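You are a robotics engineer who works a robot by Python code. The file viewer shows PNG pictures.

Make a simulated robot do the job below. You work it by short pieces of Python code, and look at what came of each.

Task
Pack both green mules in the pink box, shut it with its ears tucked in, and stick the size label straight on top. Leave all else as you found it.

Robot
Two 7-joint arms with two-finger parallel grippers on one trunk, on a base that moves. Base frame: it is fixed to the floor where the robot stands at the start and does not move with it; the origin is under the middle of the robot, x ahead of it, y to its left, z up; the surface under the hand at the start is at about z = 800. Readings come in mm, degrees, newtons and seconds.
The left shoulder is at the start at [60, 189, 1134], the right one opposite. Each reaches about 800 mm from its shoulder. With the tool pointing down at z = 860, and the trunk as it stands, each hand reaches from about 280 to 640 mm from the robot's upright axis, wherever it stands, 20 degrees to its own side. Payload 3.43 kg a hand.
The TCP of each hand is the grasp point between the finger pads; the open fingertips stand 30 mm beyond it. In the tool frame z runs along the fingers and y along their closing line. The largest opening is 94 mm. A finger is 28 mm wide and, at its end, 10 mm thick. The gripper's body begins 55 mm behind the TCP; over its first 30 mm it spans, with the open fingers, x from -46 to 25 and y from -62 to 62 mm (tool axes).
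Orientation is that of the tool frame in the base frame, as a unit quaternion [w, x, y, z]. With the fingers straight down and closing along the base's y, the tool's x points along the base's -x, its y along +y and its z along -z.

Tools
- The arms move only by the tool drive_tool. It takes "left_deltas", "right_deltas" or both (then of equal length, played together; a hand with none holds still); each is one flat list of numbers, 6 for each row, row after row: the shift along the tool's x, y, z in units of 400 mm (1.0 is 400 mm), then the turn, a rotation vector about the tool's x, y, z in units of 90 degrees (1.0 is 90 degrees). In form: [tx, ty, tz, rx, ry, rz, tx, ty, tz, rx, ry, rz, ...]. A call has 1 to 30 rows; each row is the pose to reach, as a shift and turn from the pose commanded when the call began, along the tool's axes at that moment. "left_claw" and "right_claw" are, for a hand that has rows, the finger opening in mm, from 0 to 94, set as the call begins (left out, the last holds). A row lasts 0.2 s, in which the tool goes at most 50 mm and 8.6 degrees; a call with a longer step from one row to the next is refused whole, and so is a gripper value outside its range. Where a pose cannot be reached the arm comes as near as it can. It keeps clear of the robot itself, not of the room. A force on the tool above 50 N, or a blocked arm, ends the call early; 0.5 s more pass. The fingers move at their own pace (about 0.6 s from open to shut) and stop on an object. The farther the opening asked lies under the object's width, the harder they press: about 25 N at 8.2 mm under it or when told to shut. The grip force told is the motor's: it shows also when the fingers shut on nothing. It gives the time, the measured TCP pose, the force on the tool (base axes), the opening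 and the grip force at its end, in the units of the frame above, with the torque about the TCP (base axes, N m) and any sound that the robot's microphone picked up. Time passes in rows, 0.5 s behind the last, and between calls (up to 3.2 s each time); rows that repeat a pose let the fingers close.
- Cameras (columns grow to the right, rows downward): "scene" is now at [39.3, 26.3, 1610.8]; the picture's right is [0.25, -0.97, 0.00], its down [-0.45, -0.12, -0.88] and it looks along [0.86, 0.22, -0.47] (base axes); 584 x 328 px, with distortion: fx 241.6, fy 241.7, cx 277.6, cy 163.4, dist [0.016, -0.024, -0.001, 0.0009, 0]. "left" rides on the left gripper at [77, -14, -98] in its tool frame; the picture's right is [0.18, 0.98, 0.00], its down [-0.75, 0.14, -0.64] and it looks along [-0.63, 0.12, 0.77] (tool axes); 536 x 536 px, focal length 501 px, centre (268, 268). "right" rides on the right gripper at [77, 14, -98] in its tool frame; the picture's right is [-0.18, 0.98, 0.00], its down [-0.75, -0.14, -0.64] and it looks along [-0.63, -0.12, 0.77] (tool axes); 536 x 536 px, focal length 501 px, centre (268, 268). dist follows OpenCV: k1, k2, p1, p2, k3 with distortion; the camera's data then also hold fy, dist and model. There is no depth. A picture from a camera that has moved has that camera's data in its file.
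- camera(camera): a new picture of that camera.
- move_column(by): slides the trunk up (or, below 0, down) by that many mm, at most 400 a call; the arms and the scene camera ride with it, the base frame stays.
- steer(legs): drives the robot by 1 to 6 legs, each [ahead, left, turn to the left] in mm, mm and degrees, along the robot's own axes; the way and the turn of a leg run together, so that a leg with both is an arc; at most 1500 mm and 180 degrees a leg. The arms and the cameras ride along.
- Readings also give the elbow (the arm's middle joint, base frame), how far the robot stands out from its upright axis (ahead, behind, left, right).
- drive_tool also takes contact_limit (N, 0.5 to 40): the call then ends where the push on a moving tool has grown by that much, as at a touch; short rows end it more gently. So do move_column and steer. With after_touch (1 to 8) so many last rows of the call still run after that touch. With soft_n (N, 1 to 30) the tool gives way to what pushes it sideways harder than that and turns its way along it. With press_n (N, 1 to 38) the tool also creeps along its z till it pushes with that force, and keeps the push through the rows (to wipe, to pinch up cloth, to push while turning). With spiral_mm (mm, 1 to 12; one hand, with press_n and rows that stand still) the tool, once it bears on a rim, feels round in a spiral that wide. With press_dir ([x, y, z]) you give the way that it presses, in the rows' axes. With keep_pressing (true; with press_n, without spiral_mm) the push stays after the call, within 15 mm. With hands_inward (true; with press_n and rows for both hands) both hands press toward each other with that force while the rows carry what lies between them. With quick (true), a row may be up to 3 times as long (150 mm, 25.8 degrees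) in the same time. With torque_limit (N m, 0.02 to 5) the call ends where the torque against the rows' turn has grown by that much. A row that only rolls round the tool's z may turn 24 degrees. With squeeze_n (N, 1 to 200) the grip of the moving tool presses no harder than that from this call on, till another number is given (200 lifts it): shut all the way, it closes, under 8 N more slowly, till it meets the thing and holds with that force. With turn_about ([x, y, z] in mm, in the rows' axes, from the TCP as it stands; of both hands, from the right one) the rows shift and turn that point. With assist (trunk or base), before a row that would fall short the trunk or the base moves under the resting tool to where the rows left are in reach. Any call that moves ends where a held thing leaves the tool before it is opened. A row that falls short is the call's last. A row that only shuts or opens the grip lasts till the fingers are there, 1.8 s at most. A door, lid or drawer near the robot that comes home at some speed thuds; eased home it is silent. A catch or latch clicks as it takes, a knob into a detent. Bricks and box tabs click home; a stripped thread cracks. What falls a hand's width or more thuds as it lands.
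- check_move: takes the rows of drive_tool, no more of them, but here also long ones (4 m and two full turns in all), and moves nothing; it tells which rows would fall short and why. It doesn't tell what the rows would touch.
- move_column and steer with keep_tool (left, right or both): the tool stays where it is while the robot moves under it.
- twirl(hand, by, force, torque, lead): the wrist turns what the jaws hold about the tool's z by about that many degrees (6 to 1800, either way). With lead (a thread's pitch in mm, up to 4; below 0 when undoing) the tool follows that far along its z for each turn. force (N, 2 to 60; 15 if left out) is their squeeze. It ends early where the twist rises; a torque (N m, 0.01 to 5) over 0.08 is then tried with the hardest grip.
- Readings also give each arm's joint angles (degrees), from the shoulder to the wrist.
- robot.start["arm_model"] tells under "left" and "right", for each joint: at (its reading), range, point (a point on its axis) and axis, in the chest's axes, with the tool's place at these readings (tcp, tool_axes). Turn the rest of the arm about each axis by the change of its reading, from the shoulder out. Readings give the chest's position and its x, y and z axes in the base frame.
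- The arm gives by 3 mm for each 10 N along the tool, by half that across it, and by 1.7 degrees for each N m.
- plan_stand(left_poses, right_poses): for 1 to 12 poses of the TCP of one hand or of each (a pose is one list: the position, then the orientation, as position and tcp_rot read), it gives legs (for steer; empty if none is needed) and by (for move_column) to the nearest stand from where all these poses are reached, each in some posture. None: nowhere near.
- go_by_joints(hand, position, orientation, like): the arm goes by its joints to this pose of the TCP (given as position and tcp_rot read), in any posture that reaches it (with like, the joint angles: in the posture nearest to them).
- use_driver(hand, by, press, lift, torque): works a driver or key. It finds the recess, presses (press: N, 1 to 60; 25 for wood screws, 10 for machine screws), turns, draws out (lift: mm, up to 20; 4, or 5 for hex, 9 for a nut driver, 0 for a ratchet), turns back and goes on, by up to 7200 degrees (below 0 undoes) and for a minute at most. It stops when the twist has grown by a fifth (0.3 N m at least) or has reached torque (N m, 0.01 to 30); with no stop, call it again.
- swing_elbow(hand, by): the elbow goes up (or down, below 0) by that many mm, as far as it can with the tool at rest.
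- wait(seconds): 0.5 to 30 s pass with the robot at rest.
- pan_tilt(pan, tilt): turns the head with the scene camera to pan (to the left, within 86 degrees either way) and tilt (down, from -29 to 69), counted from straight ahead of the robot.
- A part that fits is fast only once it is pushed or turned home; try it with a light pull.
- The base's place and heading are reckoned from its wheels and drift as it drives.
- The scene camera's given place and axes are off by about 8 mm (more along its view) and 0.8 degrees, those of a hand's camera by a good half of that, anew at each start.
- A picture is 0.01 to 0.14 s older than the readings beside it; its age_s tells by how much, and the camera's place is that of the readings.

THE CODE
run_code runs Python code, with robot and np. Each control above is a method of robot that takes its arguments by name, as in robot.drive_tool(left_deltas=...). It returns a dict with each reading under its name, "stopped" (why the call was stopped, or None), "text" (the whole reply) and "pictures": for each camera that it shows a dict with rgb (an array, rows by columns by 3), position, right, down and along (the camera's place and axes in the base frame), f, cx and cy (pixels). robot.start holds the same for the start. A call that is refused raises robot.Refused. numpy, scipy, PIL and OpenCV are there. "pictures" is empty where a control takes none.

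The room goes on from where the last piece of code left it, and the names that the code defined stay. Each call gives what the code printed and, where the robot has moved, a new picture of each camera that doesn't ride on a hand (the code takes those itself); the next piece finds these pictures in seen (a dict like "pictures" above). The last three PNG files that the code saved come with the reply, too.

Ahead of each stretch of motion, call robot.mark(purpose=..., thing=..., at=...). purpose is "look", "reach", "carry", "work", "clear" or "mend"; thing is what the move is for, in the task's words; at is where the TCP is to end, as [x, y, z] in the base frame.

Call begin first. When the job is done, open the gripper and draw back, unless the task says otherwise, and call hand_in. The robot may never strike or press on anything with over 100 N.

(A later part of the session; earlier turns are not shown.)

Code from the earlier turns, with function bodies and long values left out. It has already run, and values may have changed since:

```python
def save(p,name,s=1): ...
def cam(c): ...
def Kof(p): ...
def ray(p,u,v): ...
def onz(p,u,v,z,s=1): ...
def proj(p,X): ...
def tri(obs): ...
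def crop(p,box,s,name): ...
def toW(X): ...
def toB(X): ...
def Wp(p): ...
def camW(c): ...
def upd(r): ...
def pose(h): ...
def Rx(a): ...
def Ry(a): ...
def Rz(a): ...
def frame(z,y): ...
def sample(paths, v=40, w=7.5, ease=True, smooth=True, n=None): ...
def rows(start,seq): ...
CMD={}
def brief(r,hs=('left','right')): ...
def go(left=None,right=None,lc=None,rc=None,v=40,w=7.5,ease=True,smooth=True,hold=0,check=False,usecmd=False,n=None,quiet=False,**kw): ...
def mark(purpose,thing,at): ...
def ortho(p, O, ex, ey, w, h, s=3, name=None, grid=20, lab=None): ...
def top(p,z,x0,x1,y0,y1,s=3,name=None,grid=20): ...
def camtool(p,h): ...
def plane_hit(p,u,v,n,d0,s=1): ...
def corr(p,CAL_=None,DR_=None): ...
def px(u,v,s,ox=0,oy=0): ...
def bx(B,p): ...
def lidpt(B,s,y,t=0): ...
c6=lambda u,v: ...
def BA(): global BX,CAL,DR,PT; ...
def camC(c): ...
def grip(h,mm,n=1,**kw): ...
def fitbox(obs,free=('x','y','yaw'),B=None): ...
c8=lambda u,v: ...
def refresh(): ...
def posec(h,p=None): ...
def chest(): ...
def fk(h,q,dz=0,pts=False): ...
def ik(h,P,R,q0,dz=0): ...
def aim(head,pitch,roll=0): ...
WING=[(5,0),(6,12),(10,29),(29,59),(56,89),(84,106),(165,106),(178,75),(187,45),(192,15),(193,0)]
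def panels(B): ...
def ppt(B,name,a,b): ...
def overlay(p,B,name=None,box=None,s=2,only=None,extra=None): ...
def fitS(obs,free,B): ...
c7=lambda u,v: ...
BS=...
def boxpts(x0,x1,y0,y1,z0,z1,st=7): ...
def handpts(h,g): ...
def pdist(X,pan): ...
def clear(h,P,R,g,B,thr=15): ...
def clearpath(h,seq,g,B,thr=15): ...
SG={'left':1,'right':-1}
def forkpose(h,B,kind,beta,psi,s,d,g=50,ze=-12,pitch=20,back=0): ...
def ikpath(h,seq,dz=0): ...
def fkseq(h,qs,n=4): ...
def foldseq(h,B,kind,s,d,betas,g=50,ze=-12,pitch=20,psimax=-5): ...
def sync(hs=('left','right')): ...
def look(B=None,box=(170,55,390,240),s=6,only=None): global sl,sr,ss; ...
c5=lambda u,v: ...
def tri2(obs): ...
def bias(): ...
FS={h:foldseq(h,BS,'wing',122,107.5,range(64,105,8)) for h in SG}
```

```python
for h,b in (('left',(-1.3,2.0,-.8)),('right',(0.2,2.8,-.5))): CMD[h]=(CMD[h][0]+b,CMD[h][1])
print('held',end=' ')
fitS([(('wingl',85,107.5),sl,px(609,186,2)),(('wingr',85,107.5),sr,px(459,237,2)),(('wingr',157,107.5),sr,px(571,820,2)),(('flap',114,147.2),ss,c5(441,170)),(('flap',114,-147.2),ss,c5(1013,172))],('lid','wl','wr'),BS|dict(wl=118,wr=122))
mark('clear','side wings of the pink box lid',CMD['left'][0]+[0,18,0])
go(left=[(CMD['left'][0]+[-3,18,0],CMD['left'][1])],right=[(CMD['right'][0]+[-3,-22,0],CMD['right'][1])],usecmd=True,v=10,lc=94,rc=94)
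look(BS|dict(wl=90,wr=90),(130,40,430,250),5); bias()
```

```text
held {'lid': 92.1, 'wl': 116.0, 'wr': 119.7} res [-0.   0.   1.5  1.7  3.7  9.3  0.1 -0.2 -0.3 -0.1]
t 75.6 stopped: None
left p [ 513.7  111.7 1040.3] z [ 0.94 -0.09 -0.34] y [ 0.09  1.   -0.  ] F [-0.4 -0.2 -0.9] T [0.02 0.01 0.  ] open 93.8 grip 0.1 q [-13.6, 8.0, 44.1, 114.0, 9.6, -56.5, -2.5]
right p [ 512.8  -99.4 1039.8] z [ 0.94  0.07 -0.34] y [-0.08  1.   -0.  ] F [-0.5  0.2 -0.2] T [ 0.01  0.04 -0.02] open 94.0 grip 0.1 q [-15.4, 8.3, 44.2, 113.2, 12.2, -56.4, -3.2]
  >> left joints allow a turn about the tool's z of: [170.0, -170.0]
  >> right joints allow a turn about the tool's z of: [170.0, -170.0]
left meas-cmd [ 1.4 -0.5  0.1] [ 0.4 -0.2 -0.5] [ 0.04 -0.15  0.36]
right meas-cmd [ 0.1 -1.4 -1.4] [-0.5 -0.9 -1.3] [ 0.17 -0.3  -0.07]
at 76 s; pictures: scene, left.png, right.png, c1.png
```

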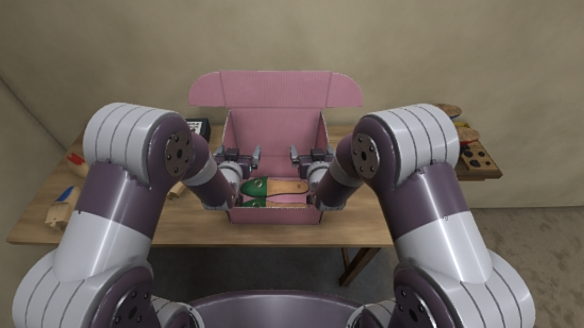

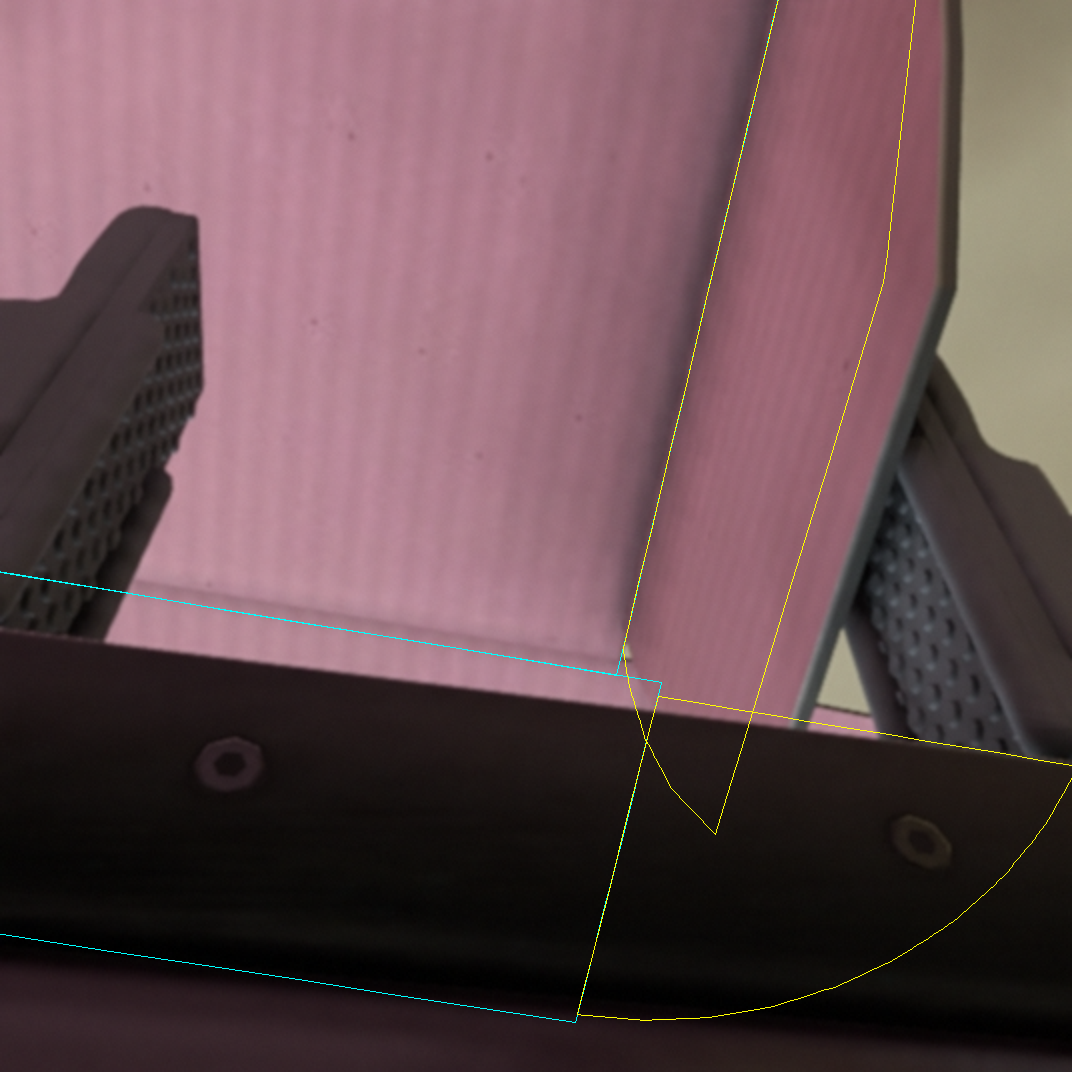

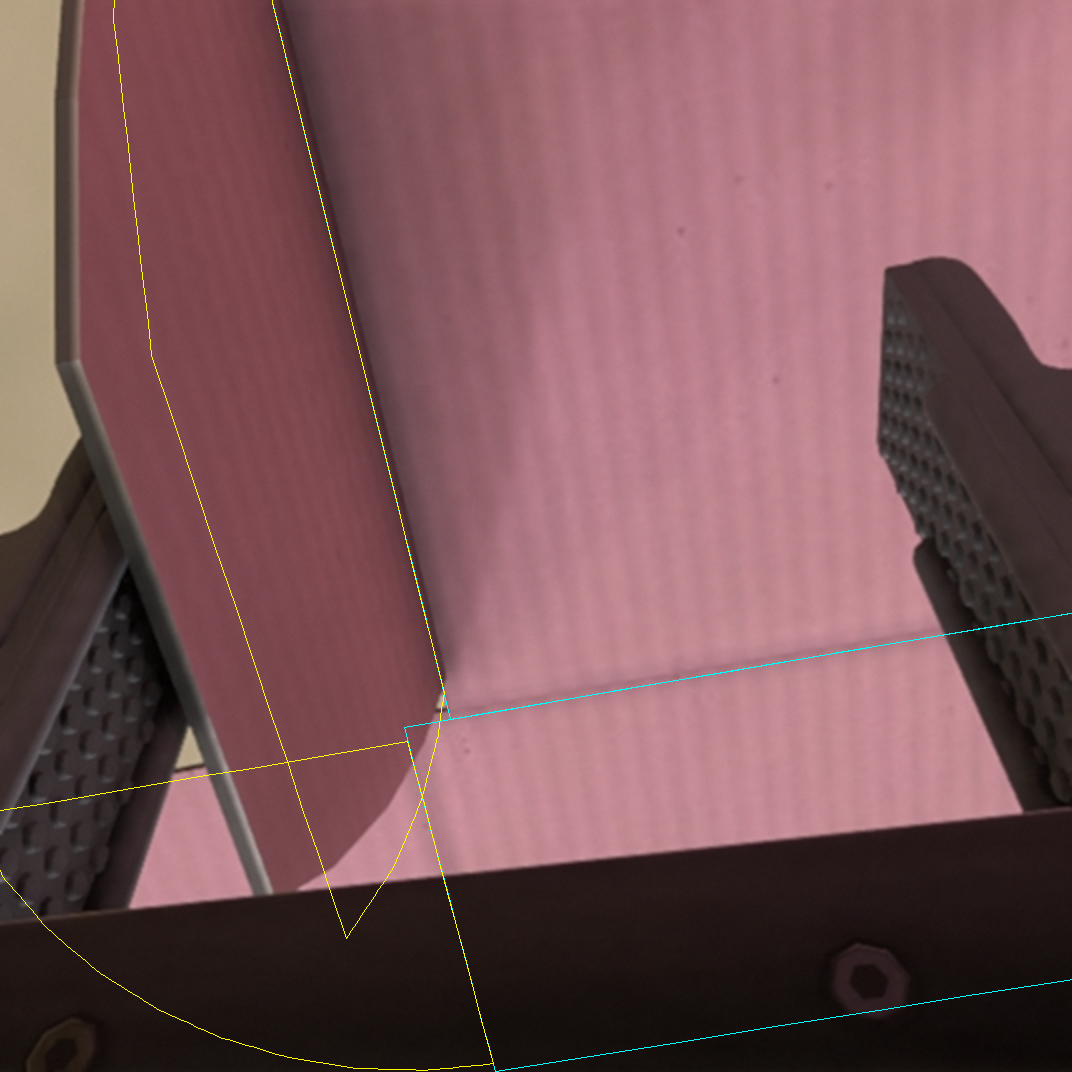

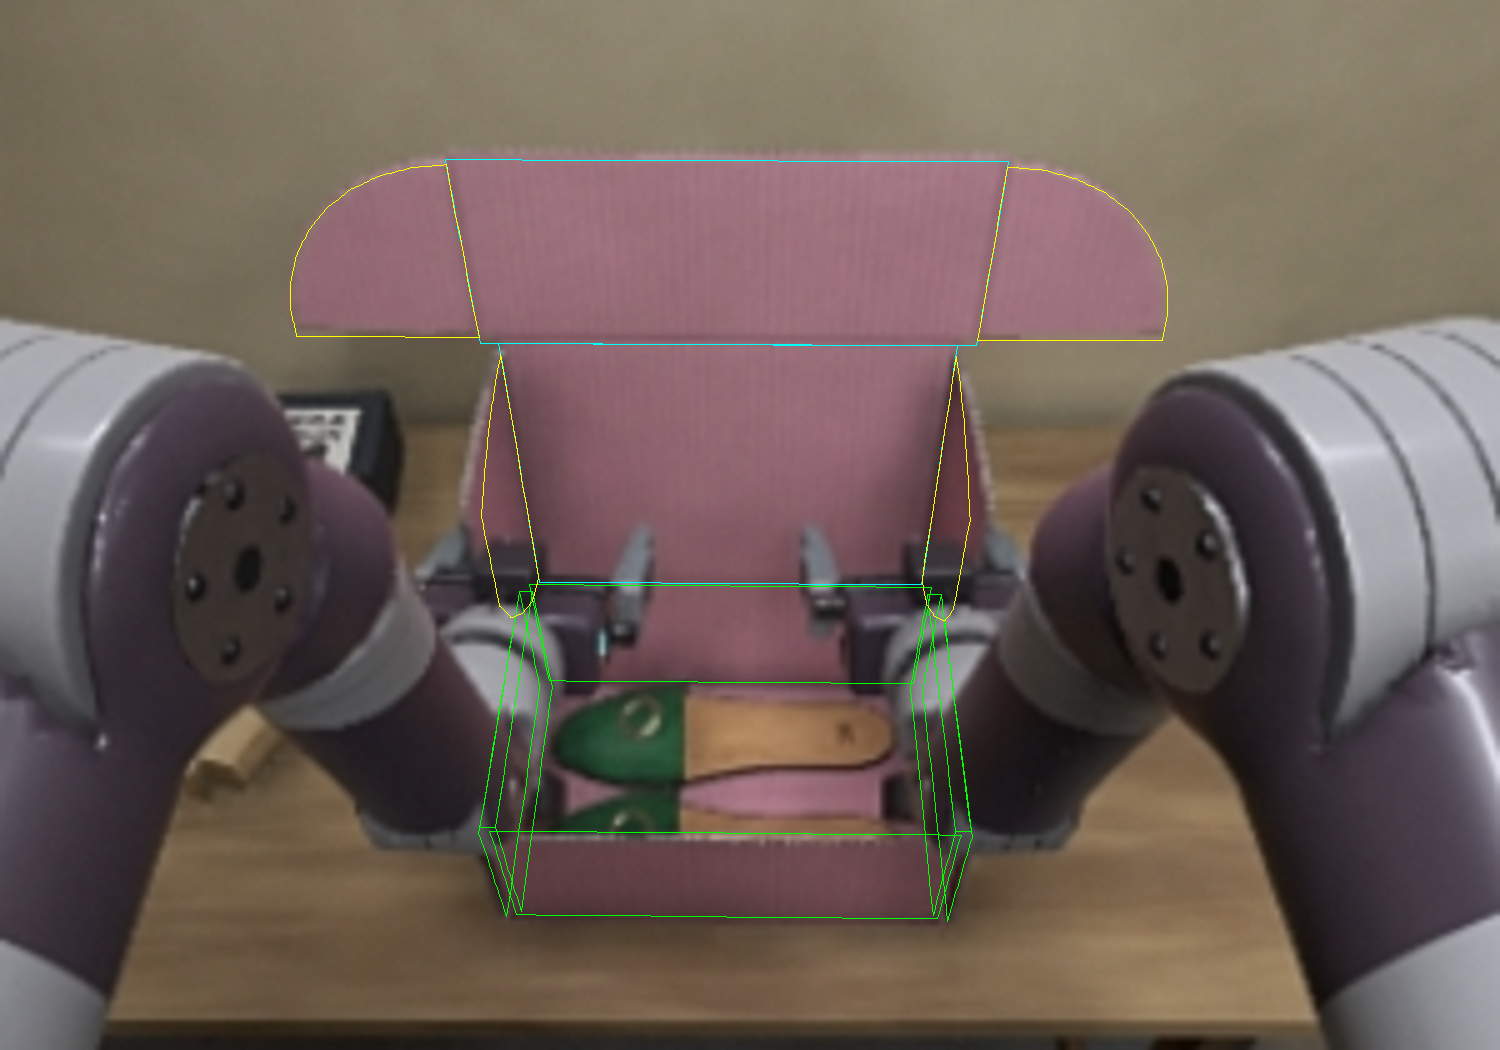

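```python
BS=fitS([(('wingl',85,107.5),sl,px(947,287,2)),(('wingr',85,107.5),sr,px(68,362,2)),(('flap',114,147.2),ss,c5(447,153)),(('flap',114,-147.2),ss,c5(1006,156)),(('lid',198.5,136),sl,px(625,660,2)),(('lid',198.5,-136),sr,px(443,710,2))],('lid','wl','wr','flap'),BS|dict(wl=84,wr=82))
def tippose(h,B,lid,beta,s,d,psi=-30,pitch=25,g=94,out=0):
    sg=SG[h]; n=h[0]; b=B|{'lid':lid,'w'+n:beta}
    E=ppt(b,'wing'+n,s,d)+np.array([0,sg*(3.5+out),0]); R=aim(sg*psi+B['yaw'],pitch); M=R.as_matrix()
    return E-30*M[:,2]-sg*(g/2)*M[:,1],R
for lid in (94,80,65,50,40,30,25):
    P,R=tippose('left',BS,lid,101,162,54,pitch=22)
    print(lid,P,ik('left',P,R,[0,10,40,110,-30,-60,10]),clear('left',P,R,94,BS|dict(lid=lid,wl=101,wr=101,flap=3),22))
P,R=tippose('left',BS,94,82,162,54,pitch=22,out=3); print(P,clear('left',P,R,94,BS|dict(wl=82),22))
```

```text
{'lid': 93.9, 'wl': 86.5, 'wr': 85.9, 'flap': -2.4} res [-0.4  2.4  0.5  3.1  0.1  0.1  0.2 -0.1 -4.   8.   3.8  5.2]
94 [ 514.89  108.72 1093.24] (array([  3.,   6.,  33., 115., -44., -47.,  19.]), 0.0) {'f+/wingl': -1.3}
80 [ 476.14  109.06 1078.27] (array([  4.,   2.,  37., 122., -41., -53.,  14.]), 0.0) {'f+/wingl': -1.1}
65 [ 439.97  109.37 1052.36] (array([  4.,   0.,  43., 127., -38., -60.,   7.]), 0.0) {'f+/wingl': -1.0}
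50 [ 411.74  109.62 1017.96] (array([  5.,   3.,  50., 127., -35., -68.,  -0.]), 0.0) {'f+/wingl': -1.3}
40 [398.3  109.74 991.46] (array([  5.,   6.,  55., 125., -34., -74.,  -4.]), 0.0) {'f+/wingl': -1.4}
30 [389.67 109.81 963.03] (array([  6.,  11.,  60., 121., -34., -78.,  -7.]), 0.0) {'f+/wingl': -1.5, 'body/flap': 15.1, 'body/earl': 15.2}
25 [387.25 109.83 948.36] (array([  6.,  14.,  63., 118., -34., -80.,  -9.]), 0.0) {'f+/front': 19.0, 'f+/outl': 13.1, 'f+/inl': 9.0, 'f+/topl': 9.0, 'f+/wingl': -1.5, 'f-/front': 21.9, 'body/flap': 7.2, 'body/earl': 5.1, 'wrist/flap': 16.4, 'wrist/earl': 15.8}
[ 514.58  129.54 1093.27] {'f+/wingl': 2.9}
at 76 s; pictures: none, as the robot has not moved
```

```python
BS.update(flap=0.)
T={h:[tippose(h,BS,94,86,156,56,psi=-26,pitch=22,out=2),tippose(h,BS,94,102,162,54,pitch=22)]+[tippose(h,BS,l,102,162,54,pitch=22) for l in (88,80,72,64,56)] for h in SG}
S=go(left=T['left'],right=T['right'],check=True,usecmd=True,v=14,w=6)
mark('work','pink box lid',T['left'][-1][0])
go(left=T['left'],right=T['right'],usecmd=True,v=14,w=6)
look(BS|dict(wl=102,wr=102,lid=56),(130,40,430,250),5); bias()
```

```text
15 rows; every row is in reach
t 78.9 stopped: None
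left p [ 420.8  105.5 1031.6] z [ 0.8  -0.47 -0.38] y [0.5  0.86 0.  ] F [ 0.5 -0.4 -0.8] T [ 0.01 -0.02  0.01] open 93.8 grip 0.1 q [3.1, -0.5, 48.6, 127.2, -34.3, -64.1, 2.7]
right p [ 419.9  -94.6 1031.2] z [ 0.81  0.46 -0.37] y [-0.49  0.87 -0.01] F [-0.1 -0.8 -0.5] T [0.   0.01 0.03] open 94.0 grip 0.1 q [0.4, -0.9, 49.5, 126.9, -30.7, -64.3, 2.1]
  >> left joints allow a turn about the tool's z of: [180.0, -170.0]
  >> right joints allow a turn about the tool's z of: [170.0, -180.0]
left meas-cmd [-0.1 -1.8  0.2] [-1.3 -3.1 -1.1] [0.04 0.01 0.33]
right meas-cmd [ 1.1  0.8 -0.8] [-0.4 -0.2 -1.5] [-0.1  -0.36 -0.1 ]
at 79 s; pictures: scene, left.png, right.png, c1.png
```

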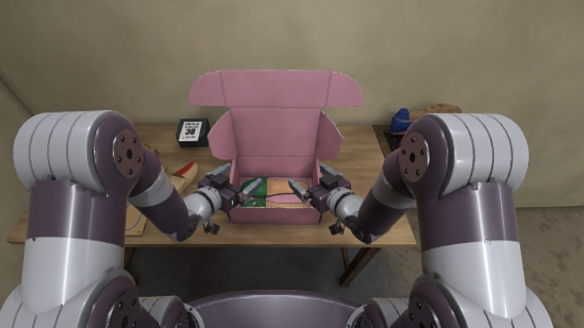

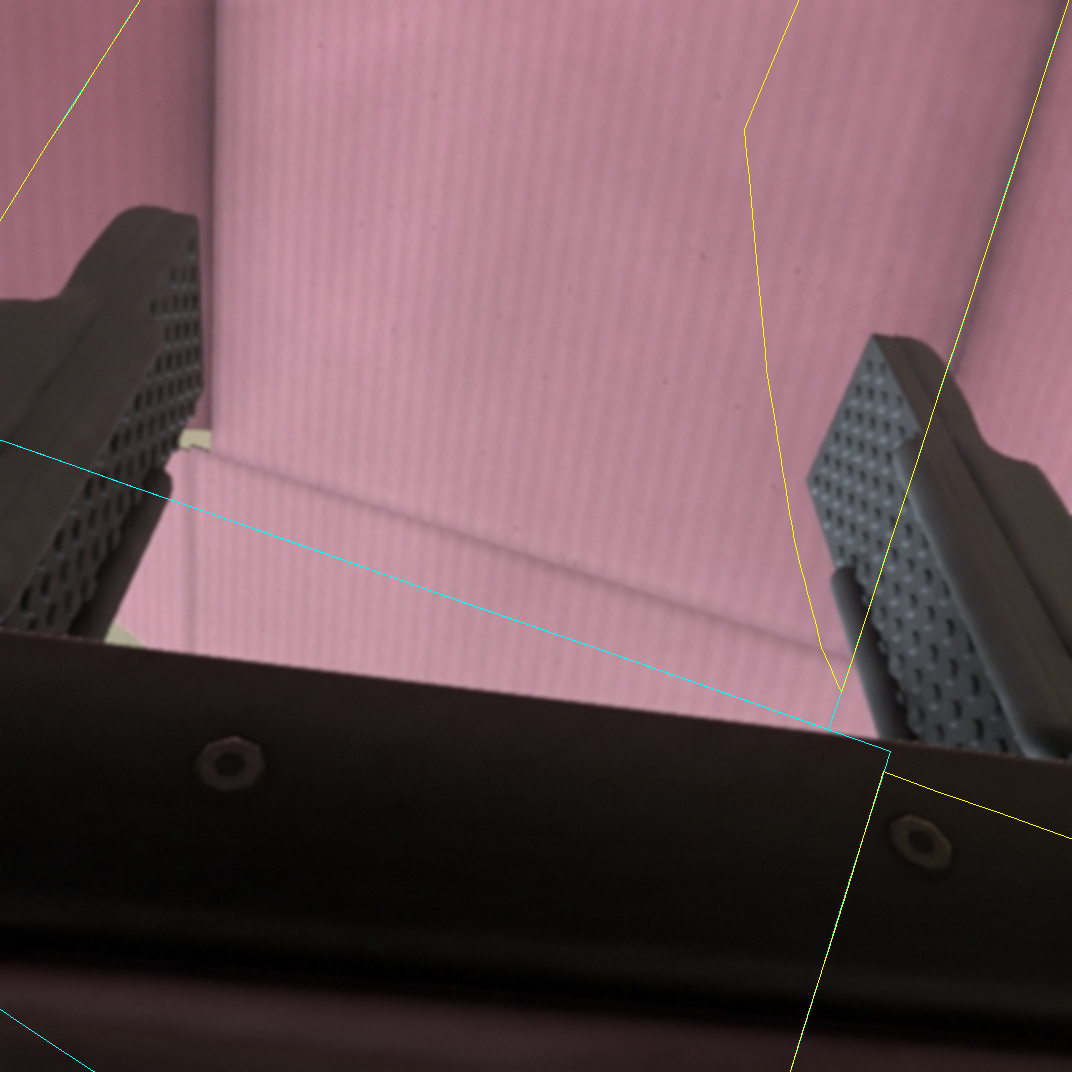

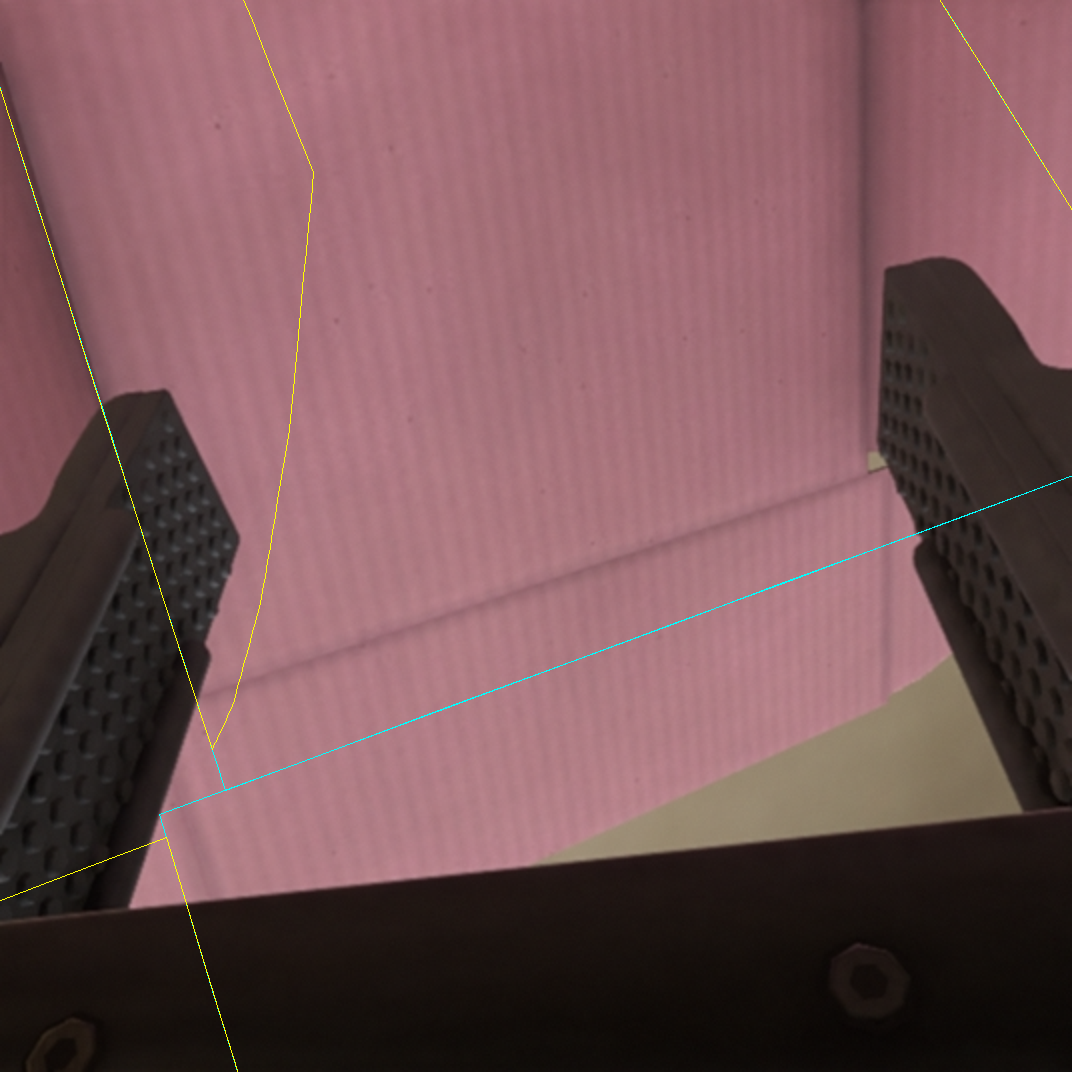

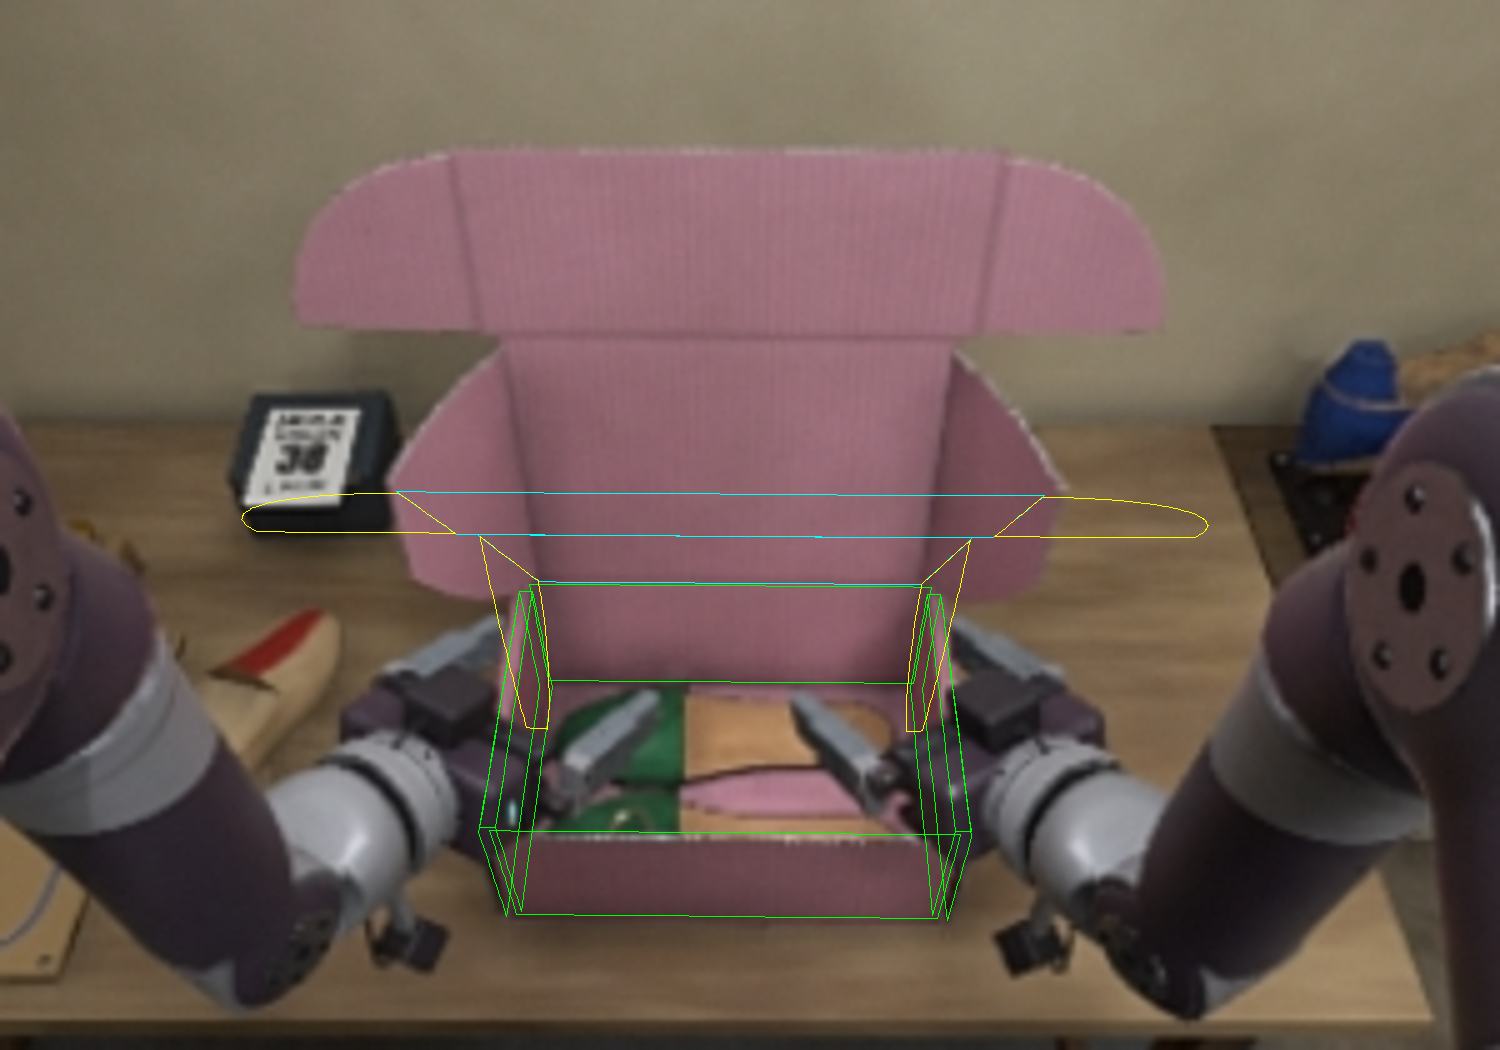

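```python
crop(ss,(190,60,370,240),8,'c1.png')
BS=fitS([(('wingl',157,107.5),ss,c5(388,483)),(('wingr',157,107.5),ss,c5(1068,488)),(('wingl',85,107.5),ss,c5(411,578)),(('wingr',85,107.5),ss,c5(1044,582)),(('flap',114,147.2),ss,c5(450,150)),(('flap',114,-147.2),ss,c5(1004,153)),(('lid',198.5,-136),sl,px(212,449,2)),(('lid',198.5,136),sr,px(869,471,2)),(('flap',114,147.2),sr,px(887,703,2))],('hx','lid','wl','wr','flap'),BS|dict(wl=57,wr=57))
overlay(ss,BS,'c2.png',(190,60,370,240),8)
```

```text
{'hx': 198.8, 'lid': 97.1, 'wl': 58.5, 'wr': 58.0, 'flap': 2.6} res [-0.1  0.1 -0.2 -0.2  0.   0.2  0.2  0.2 -0.1 -0.1  0.2 -0.3 -1.2  1.6 -1.3 -1.2  0.3 -0.5]
at 79 s; pictures: c1.png, c2.png
```

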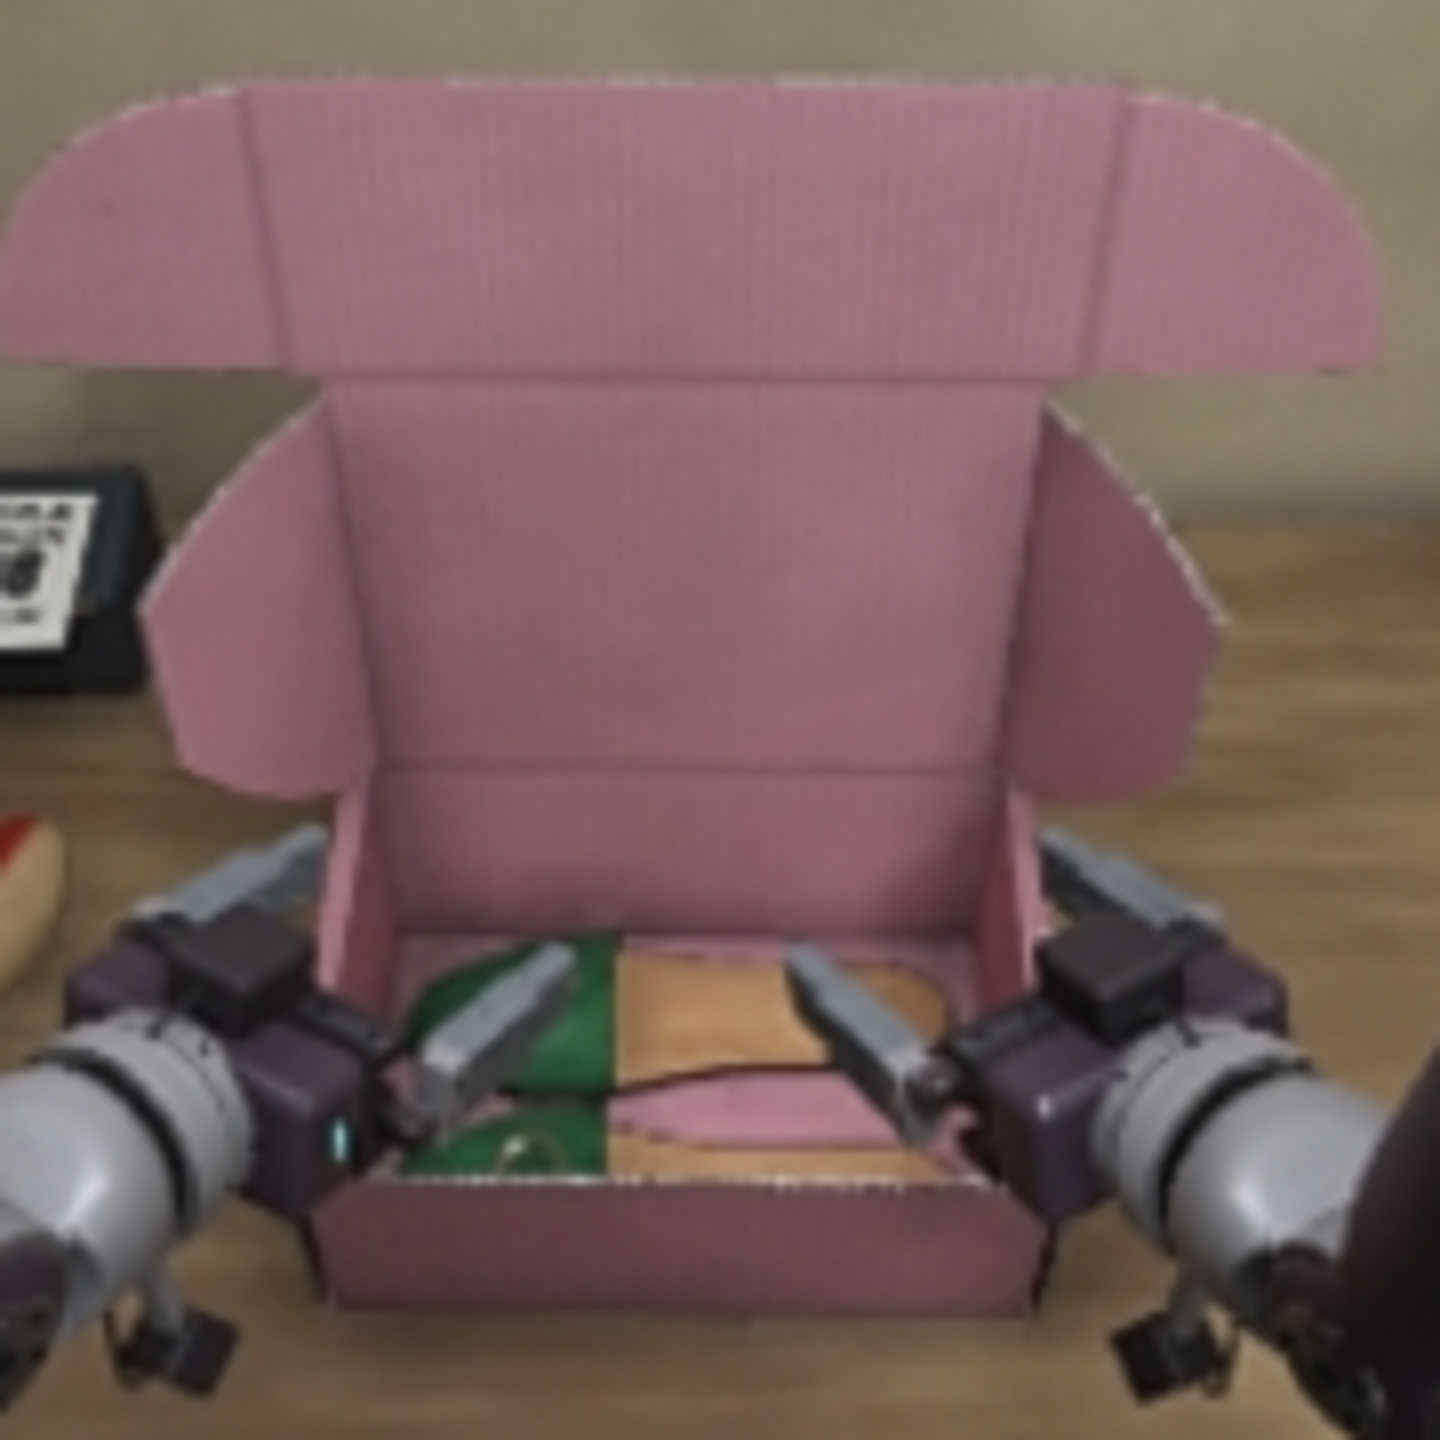

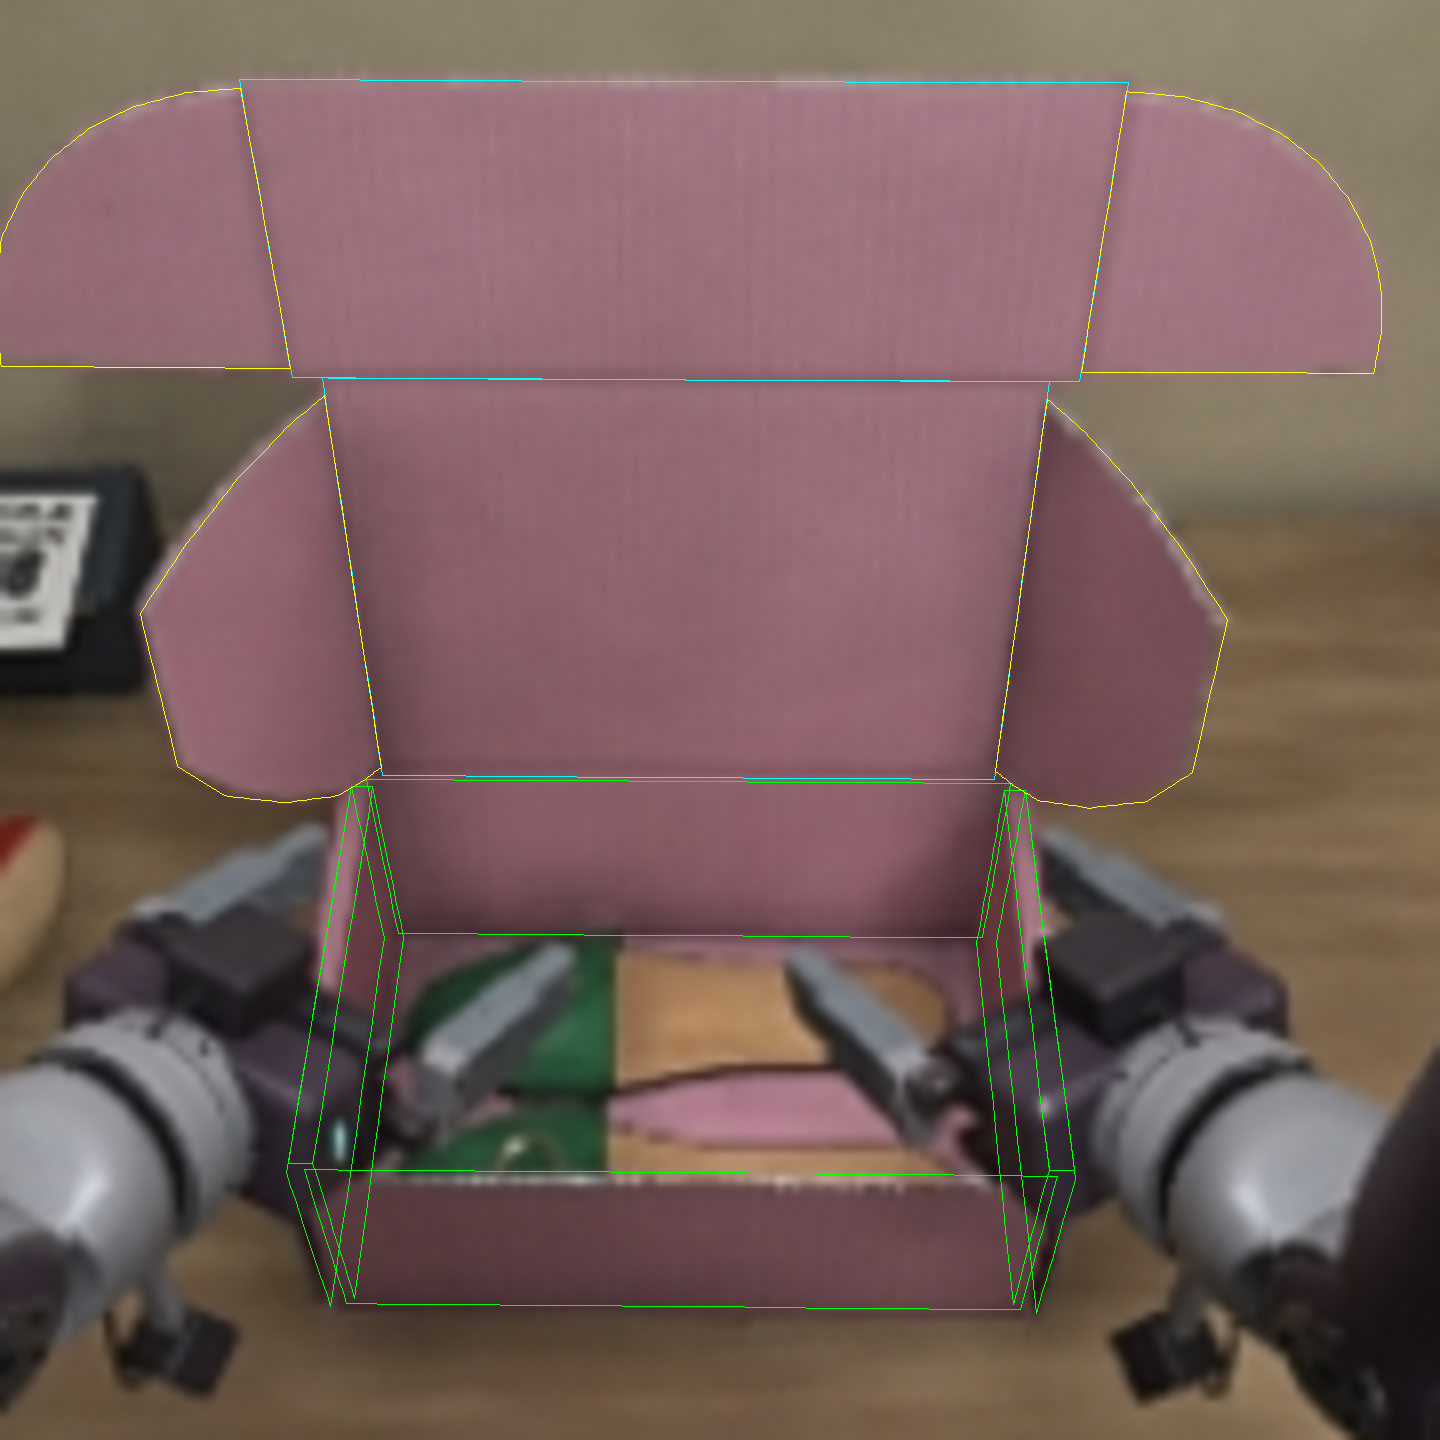

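```python
def sidepose(h,B,lid,s=135,g=80,gam=-8,ov=15,gap=0,slant=0,flip=False):
    # tool z inward, tilted by gam toward the lid's inside (gam<0: toward its back), slant toward the hinge
    sg=SG[h]; b=B|{'lid':lid}; o,es,ey,_=panels(b)['lid']; nin=np.cross(es,ey); 
    if nin@np.array([-np.sin(np.radians(lid)),0,-np.cos(np.radians(lid))])<0: nin=-nin
    w=-sg*ey; C=o+s*es+sg*B['LW']*ey
    G=np.radians(gam); z0=np.cos(G)*w+np.sin(G)*nin; m=np.cos(G)*nin-np.sin(G)*w   # m: rear finger -> front finger
    z=np.cos(np.radians(slant))*z0-np.sin(np.radians(slant))*es
    tip=C+ov*(z0 if gam<0 else w)-(3.5+gap)*nin
    R=frame(z,-sg*m*(-1 if flip else 1))
    return tip-30*z+g/2*m,R
for flip in (False,True):
  for slant in (0,15):
    print('flip',flip,'slant',slant); q=[24,70,0,50,-100,-100,60-180*flip]
    for lid,gam,ov,gap,wb in [(97,-15,-60,12,58),(97,-8,15,12,112),(80,-8,15,0,110),(60,-5,15,0,108),(46,0,16,0,103),(35,20,18,0,90),(20,35,20,0,90),(0,42,20,0,90)]:
        P,R=sidepose('left',BS,lid,gam=gam,ov=ov,gap=gap,slant=slant,flip=flip); q,e=ik('left',P,R,q)
        print(lid,P.round(0),q,e,clear('left',P,R,80,BS|dict(lid=lid,wl=wb,wr=wb),12))
```

```text
flip False slant 0
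97 [ 573.  218. 1056.] [  26.   62.    8.   65. -100.  -97.   50.] 0.0 {'f-/wingl': -1.3}
97 [ 592.  151. 1054.] [ 18.  67.   6.  59. -98. -97.  54.] 0.0 {'f-/wingl': -1.4}
80 [ 541.  151. 1043.] [ 20.  58.  15.  71. -99. -99.  26.] 0.0 {'f+/lid': 2.2, 'f+/wingl': 2.5, 'f-/wingl': -0.7}
60 [ 502.  154. 1015.] [  21.   57.   20.   72. -104. -101.   -1.] 0.0 {'f+/lid': 2.1, 'f+/wingl': 2.4, 'f-/wingl': 0.8}
46 [482. 157. 988.] [  22.   59.   22.   70. -110. -101.  -17.] 0.0 {'f+/lid': 2.0, 'f+/wingl': 2.5, 'f-/wingl': 0.1}
35 [478. 167. 975.] [  20.   58.   19.   65. -125.  -96.  -22.] 0.0 {'f+/lid': 2.0, 'f+/wingl': 8.2, 'f-/outl': 5.4, 'f-/inl': 9.1, 'f-/topl': 5.3, 'f-/wingl': 7.9}
20 [471. 170. 952.] [  18.   50.   22.   69. -134.  -81.  -34.] 0.0 {'f+/lid': 2.0, 'f-/outl': 10.6, 'f-/topl': 11.3}
0 [467. 172. 911.] [  18.   42.   32.   77. -127.  -62.  -58.] 0.0 {'f+/lid': 2.0}
flip False slant 15
97 [ 574.  217. 1064.] [  25.   57.    6.   67. -111.  -89.   56.] 0.0 {'f-/wingl': -1.5}
97 [ 594.  150. 1062.] [  17.   62.    3.   60. -109.  -90.   60.] 0.0 {'f-/wingl': -1.5, 'body/earl': 0.7, 'wrist/earl': 10.8}
80 [ 540.  150. 1051.] [  19.   49.   14.   79. -106.  -85.   28.] 0.0 {'f+/lid': 2.0, 'f+/wingl': 2.0, 'f-/wingl': -1.2, 'body/earl': 7.0}
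60 [ 498.  153. 1022.] [  22.   45.   22.   85. -104.  -86.   -3.] 0.0 {'f+/lid': 2.0, 'f+/wingl': 2.0, 'f-/wingl': -1.4, 'body/earl': 6.9}
46 [477. 156. 994.] [  23.   46.   26.   85. -106.  -85.  -22.] 0.0 {'f+/lid': 2.0, 'f+/wingl': 2.0, 'f-/wingl': -1.4, 'body/earl': 4.3, 'wrist/earl': 7.4}
35 [471. 166. 979.] [  22.   44.   24.   81. -120.  -79.  -29.] 0.0 {'f+/lid': 0.8, 'f+/wingl': 7.9, 'f-/outl': 6.8, 'f-/topl': 6.8, 'f-/wingl': 4.5, 'body/earl': -1.3, 'wrist/earl': -1.0}
20 [464. 169. 954.] [  20.   38.   28.   85. -123.  -65.  -45.] 0.0 {'f+/lid': -0.1, 'f-/outl': 7.6, 'f-/topl': 9.7, 'body/earl': -0.8}
0 [459. 171. 910.] [  20.   32.   41.   87. -107.  -53.  -78.] 0.0 {'f+/lid': -0.4, 'body/earl': 0.2}
flip True slant 0
97 [ 573.  218. 1056.] [  26.   62.    8.   65. -100.  -97. -130.] 0.0 {'f+/wingl': -1.3}
97 [ 592.  151. 1054.] [  18.   67.    6.   59.  -98.  -97. -126.] 0.0 {'f+/wingl': -1.4, 'cam/earl': 1.2}
80 [ 541.  151. 1043.] [  20.   58.   15.   71.  -99.  -99. -154.] 0.0 {'f+/wingl': -0.7, 'f-/lid': 2.2, 'f-/wingl': 2.5}
60 [ 502.  154. 1015.] [  21.   44.   56.   40. -102. -103. -171.] 0.0 {'f+/wingl': 0.8, 'f-/lid': 2.1, 'f-/wingl': 2.4, 'cam/earl': 7.9}
46 [482. 157. 988.] [  22.   47.   78.    3. -105. -108. -171.] 9.2 {'f+/wingl': 0.1, 'f-/lid': 2.0, 'f-/wingl': 2.5, 'cam/earl': -1.0}
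35 [478. 167. 975.] [  19.   51.   64.    3. -122. -109. -171.] 35.2 {'f+/outl': 5.4, 'f+/inl': 9.1, 'f+/topl': 5.3, 'f+/wingl': 7.9, 'f-/lid': 2.0, 'f-/wingl': 8.2, 'cam/earl': -0.5}
20 [471. 170. 952.] [  14.   40.   72.    3. -138.  -99. -171.] 72.4 {'f+/outl': 10.6, 'f+/topl': 11.3, 'f-/lid': 2.0}
0 [467. 172. 911.] [   7.   19.   94.    3. -152.  -74. -171.] 109.6 {'f-/lid': 2.0}
flip True slant 15
97 [ 574.  217. 1064.] [  25.   57.    6.   67. -111.  -89. -124.] 0.0 {'f+/wingl': -1.5}
97 [ 594.  150. 1062.] [  17.   62.    3.   60. -109.  -90. -120.] 0.0 {'f+/wingl': -1.5, 'body/earl': 6.9, 'wrist/earl': 10.8, 'cam/earl': -1.5}
80 [ 540.  150. 1051.] [  19.   49.   14.   79. -106.  -85. -152.] 0.0 {'f+/wingl': -1.2, 'f-/lid': 2.0, 'f-/wingl': 2.0, 'body/earl': 7.0, 'cam/earl': 7.5}
60 [ 498.  153. 1022.] [  22.   27.   64.   49. -105.  -89. -171.] 0.0 {'f+/wingl': -1.4, 'f-/lid': 2.0, 'f-/wingl': 2.0, 'body/earl': 6.9, 'cam/earl': 3.9}
46 [477. 156. 994.] [  23.   28.   94.    4. -108.  -95. -171.] 10.6 {'f+/wingl': -1.4, 'f-/lid': 2.0, 'f-/wingl': 2.0, 'body/earl': 7.5, 'wrist/earl': 7.4, 'cam/earl': -1.5}
35 [471. 166. 979.] [  20.   24.   91.    3. -125.  -93. -171.] 36.2 {'f+/outl': 6.8, 'f+/topl': 6.8, 'f+/wingl': 4.5, 'f-/lid': 0.8, 'f-/wingl': 7.9, 'body/earl': 7.2, 'wrist/earl': -1.0, 'cam/earl': -1.4}
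20 [464. 169. 954.] [  14.   17.   94.    3. -140.  -83. -171.] 71.3 {'f+/outl': 7.6, 'f+/topl': 9.7, 'f-/lid': -0.1, 'body/earl': 10.4}
0 [459. 171. 910.] [   7.   19.   94.    3. -152.  -69. -171.] 116.1 {'f-/lid': -0.4}
at 79 s; pictures: none, as the robot has not moved
```

```python
def mir(h,x,y,z):  # position given for the left side, mirrored about the box's middle line
    return bx(BS,[x-BS['x'],SG[h]*(y-BS['y']),z-BS['tz']])
T={h:[(mir(h,440,205,1040),aim(-SG[h]*45,14)),(mir(h,505,255,1050),aim(-SG[h]*62,6)),sidepose(h,BS,97,gam=-18,ov=-88,gap=30)] for h in SG}
INS={h:[sidepose(h,BS,97,gam=-12,ov=-45,gap=24),sidepose(h,BS,97,gam=-8,ov=16,gap=10)] for h in SG}
ARC={h:[sidepose(h,BS,l,gam=g_,ov=o) for l,g_,o in [(88,-8,16),(78,-8,16),(68,-7,16),(58,-5,16)]] for h in SG}
ARC2={h:[sidepose(h,BS,l,gam=g_,ov=o) for l,g_,o in [(47,0,16),(41,11,18),(35,23,20),(20,36,22),(4,42,22)]] for h in SG}
print(T['left'][-1][0])
S=go(left=T['left'],right=T['right'],check=True,usecmd=True)
for h in SG: print(h,clearpath(h,S[h],94,BS,20),ikpath(h,S[h])[-1])
S=go(left=T['left']+INS['left']+ARC['left']+ARC2['left'],right=T['right']+INS['right']+ARC['right']+ARC2['right'],check=True,usecmd=True)
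```

```text
[ 578.55  241.63 1055.69]
9 rows; every row is in reach
left {'f-/wingl': (-0.0, 8)} (array([ 28.,  60.,  15.,  58., -99., -96.,  53.]), 0.0)
right {'f+/wingr': (-0.8, 8)} (array([ 28.,  57.,  17.,  61., -98., -95.,  51.]), 0.0)
26 rows; every row is in reach
at 79 s; pictures: scene
```

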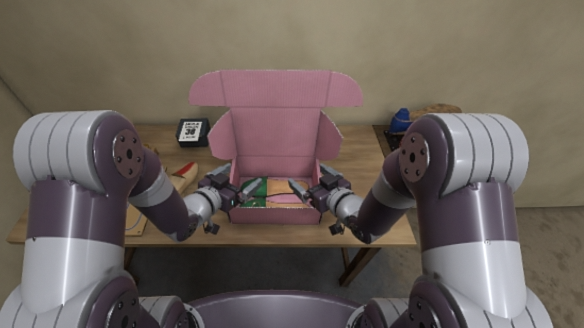

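```python
T={h:[(mir(h,440,208,1040),aim(-SG[h]*45,14)),(mir(h,510,262,1050),aim(-SG[h]*60,6)),sidepose(h,BS,97,gam=-18,ov=-94,gap=33)] for h in SG}
S=sample({h:[CMD[h]]+T[h] for h in SG},v=30)
for P,R in S['left']: print(P.round(0),clear('left',P,R,80,BS,20))
c={h:clearpath(h,S[h],80,BS,20) for h in SG}; print(c)
if all(v[0]>3 for h in SG for v in c[h].values()):
    mark('mend','pink box lid and its wings',INS['left'][-1][0])
    go(left=T['left'],right=T['right'],usecmd=True,v=30,lc=80,rc=80)
    look(BS,(130,40,430,250),5); bias()
```

```text
[ 422.  123. 1033.] {}
[ 425.  148. 1035.] {}
[ 431.  175. 1037.] {}
[ 438.  198. 1039.] {}
[ 448.  219. 1041.] {}
[ 468.  241. 1045.] {}
[ 494.  257. 1048.] {}
[ 518.  261. 1051.] {}
[ 544.  259. 1053.] {'f-/wingl': 16.8}
[ 567.  253. 1055.] {'f-/wingl': 8.6}
[ 580.  247. 1056.] {'f-/wingl': 10.8}
{'left': {'f-/wingl': (8.6, 9)}, 'right': {'f+/wingr': (7.8, 9)}}
t 81.6 stopped: None
left p [ 577.9  245.8 1054.6] z [ 0.3  -0.95 -0.04] y [ 0.95  0.31 -0.11] F [-0.   0.2  0.5] T [0.01 0.02 0.03] open 79.9 grip 0.0 q [28.9, 58.7, 16.6, 58.0, -99.6, -96.4, 52.1]
right p [ 576.9 -236.3 1054.6] z [ 0.31  0.95 -0.04] y [-0.94  0.31  0.11] F [-0.4 -0.3 -0.2] T [-0.01  0.02  0.04] open 79.8 grip 0.0 q [28.5, 57.3, 18.0, 59.2, -99.0, -95.9, 51.2]
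  >> left joints allow a turn about the tool's z of: [240.0, -120.0]
  >> right joints allow a turn about the tool's z of: [120.0, -230.0]
left meas-cmd [ 1.2 -0.4  0.4] [-1.8 -1.5 -1. ] [ 0.57 -0.05  0.27]
right meas-cmd [-0.4  0.2  0. ] [ 1.3 -0.5 -1. ] [-0.07 -0.02  0.33]
at 82 s; pictures: scene, left.png, right.png, c1.png
```

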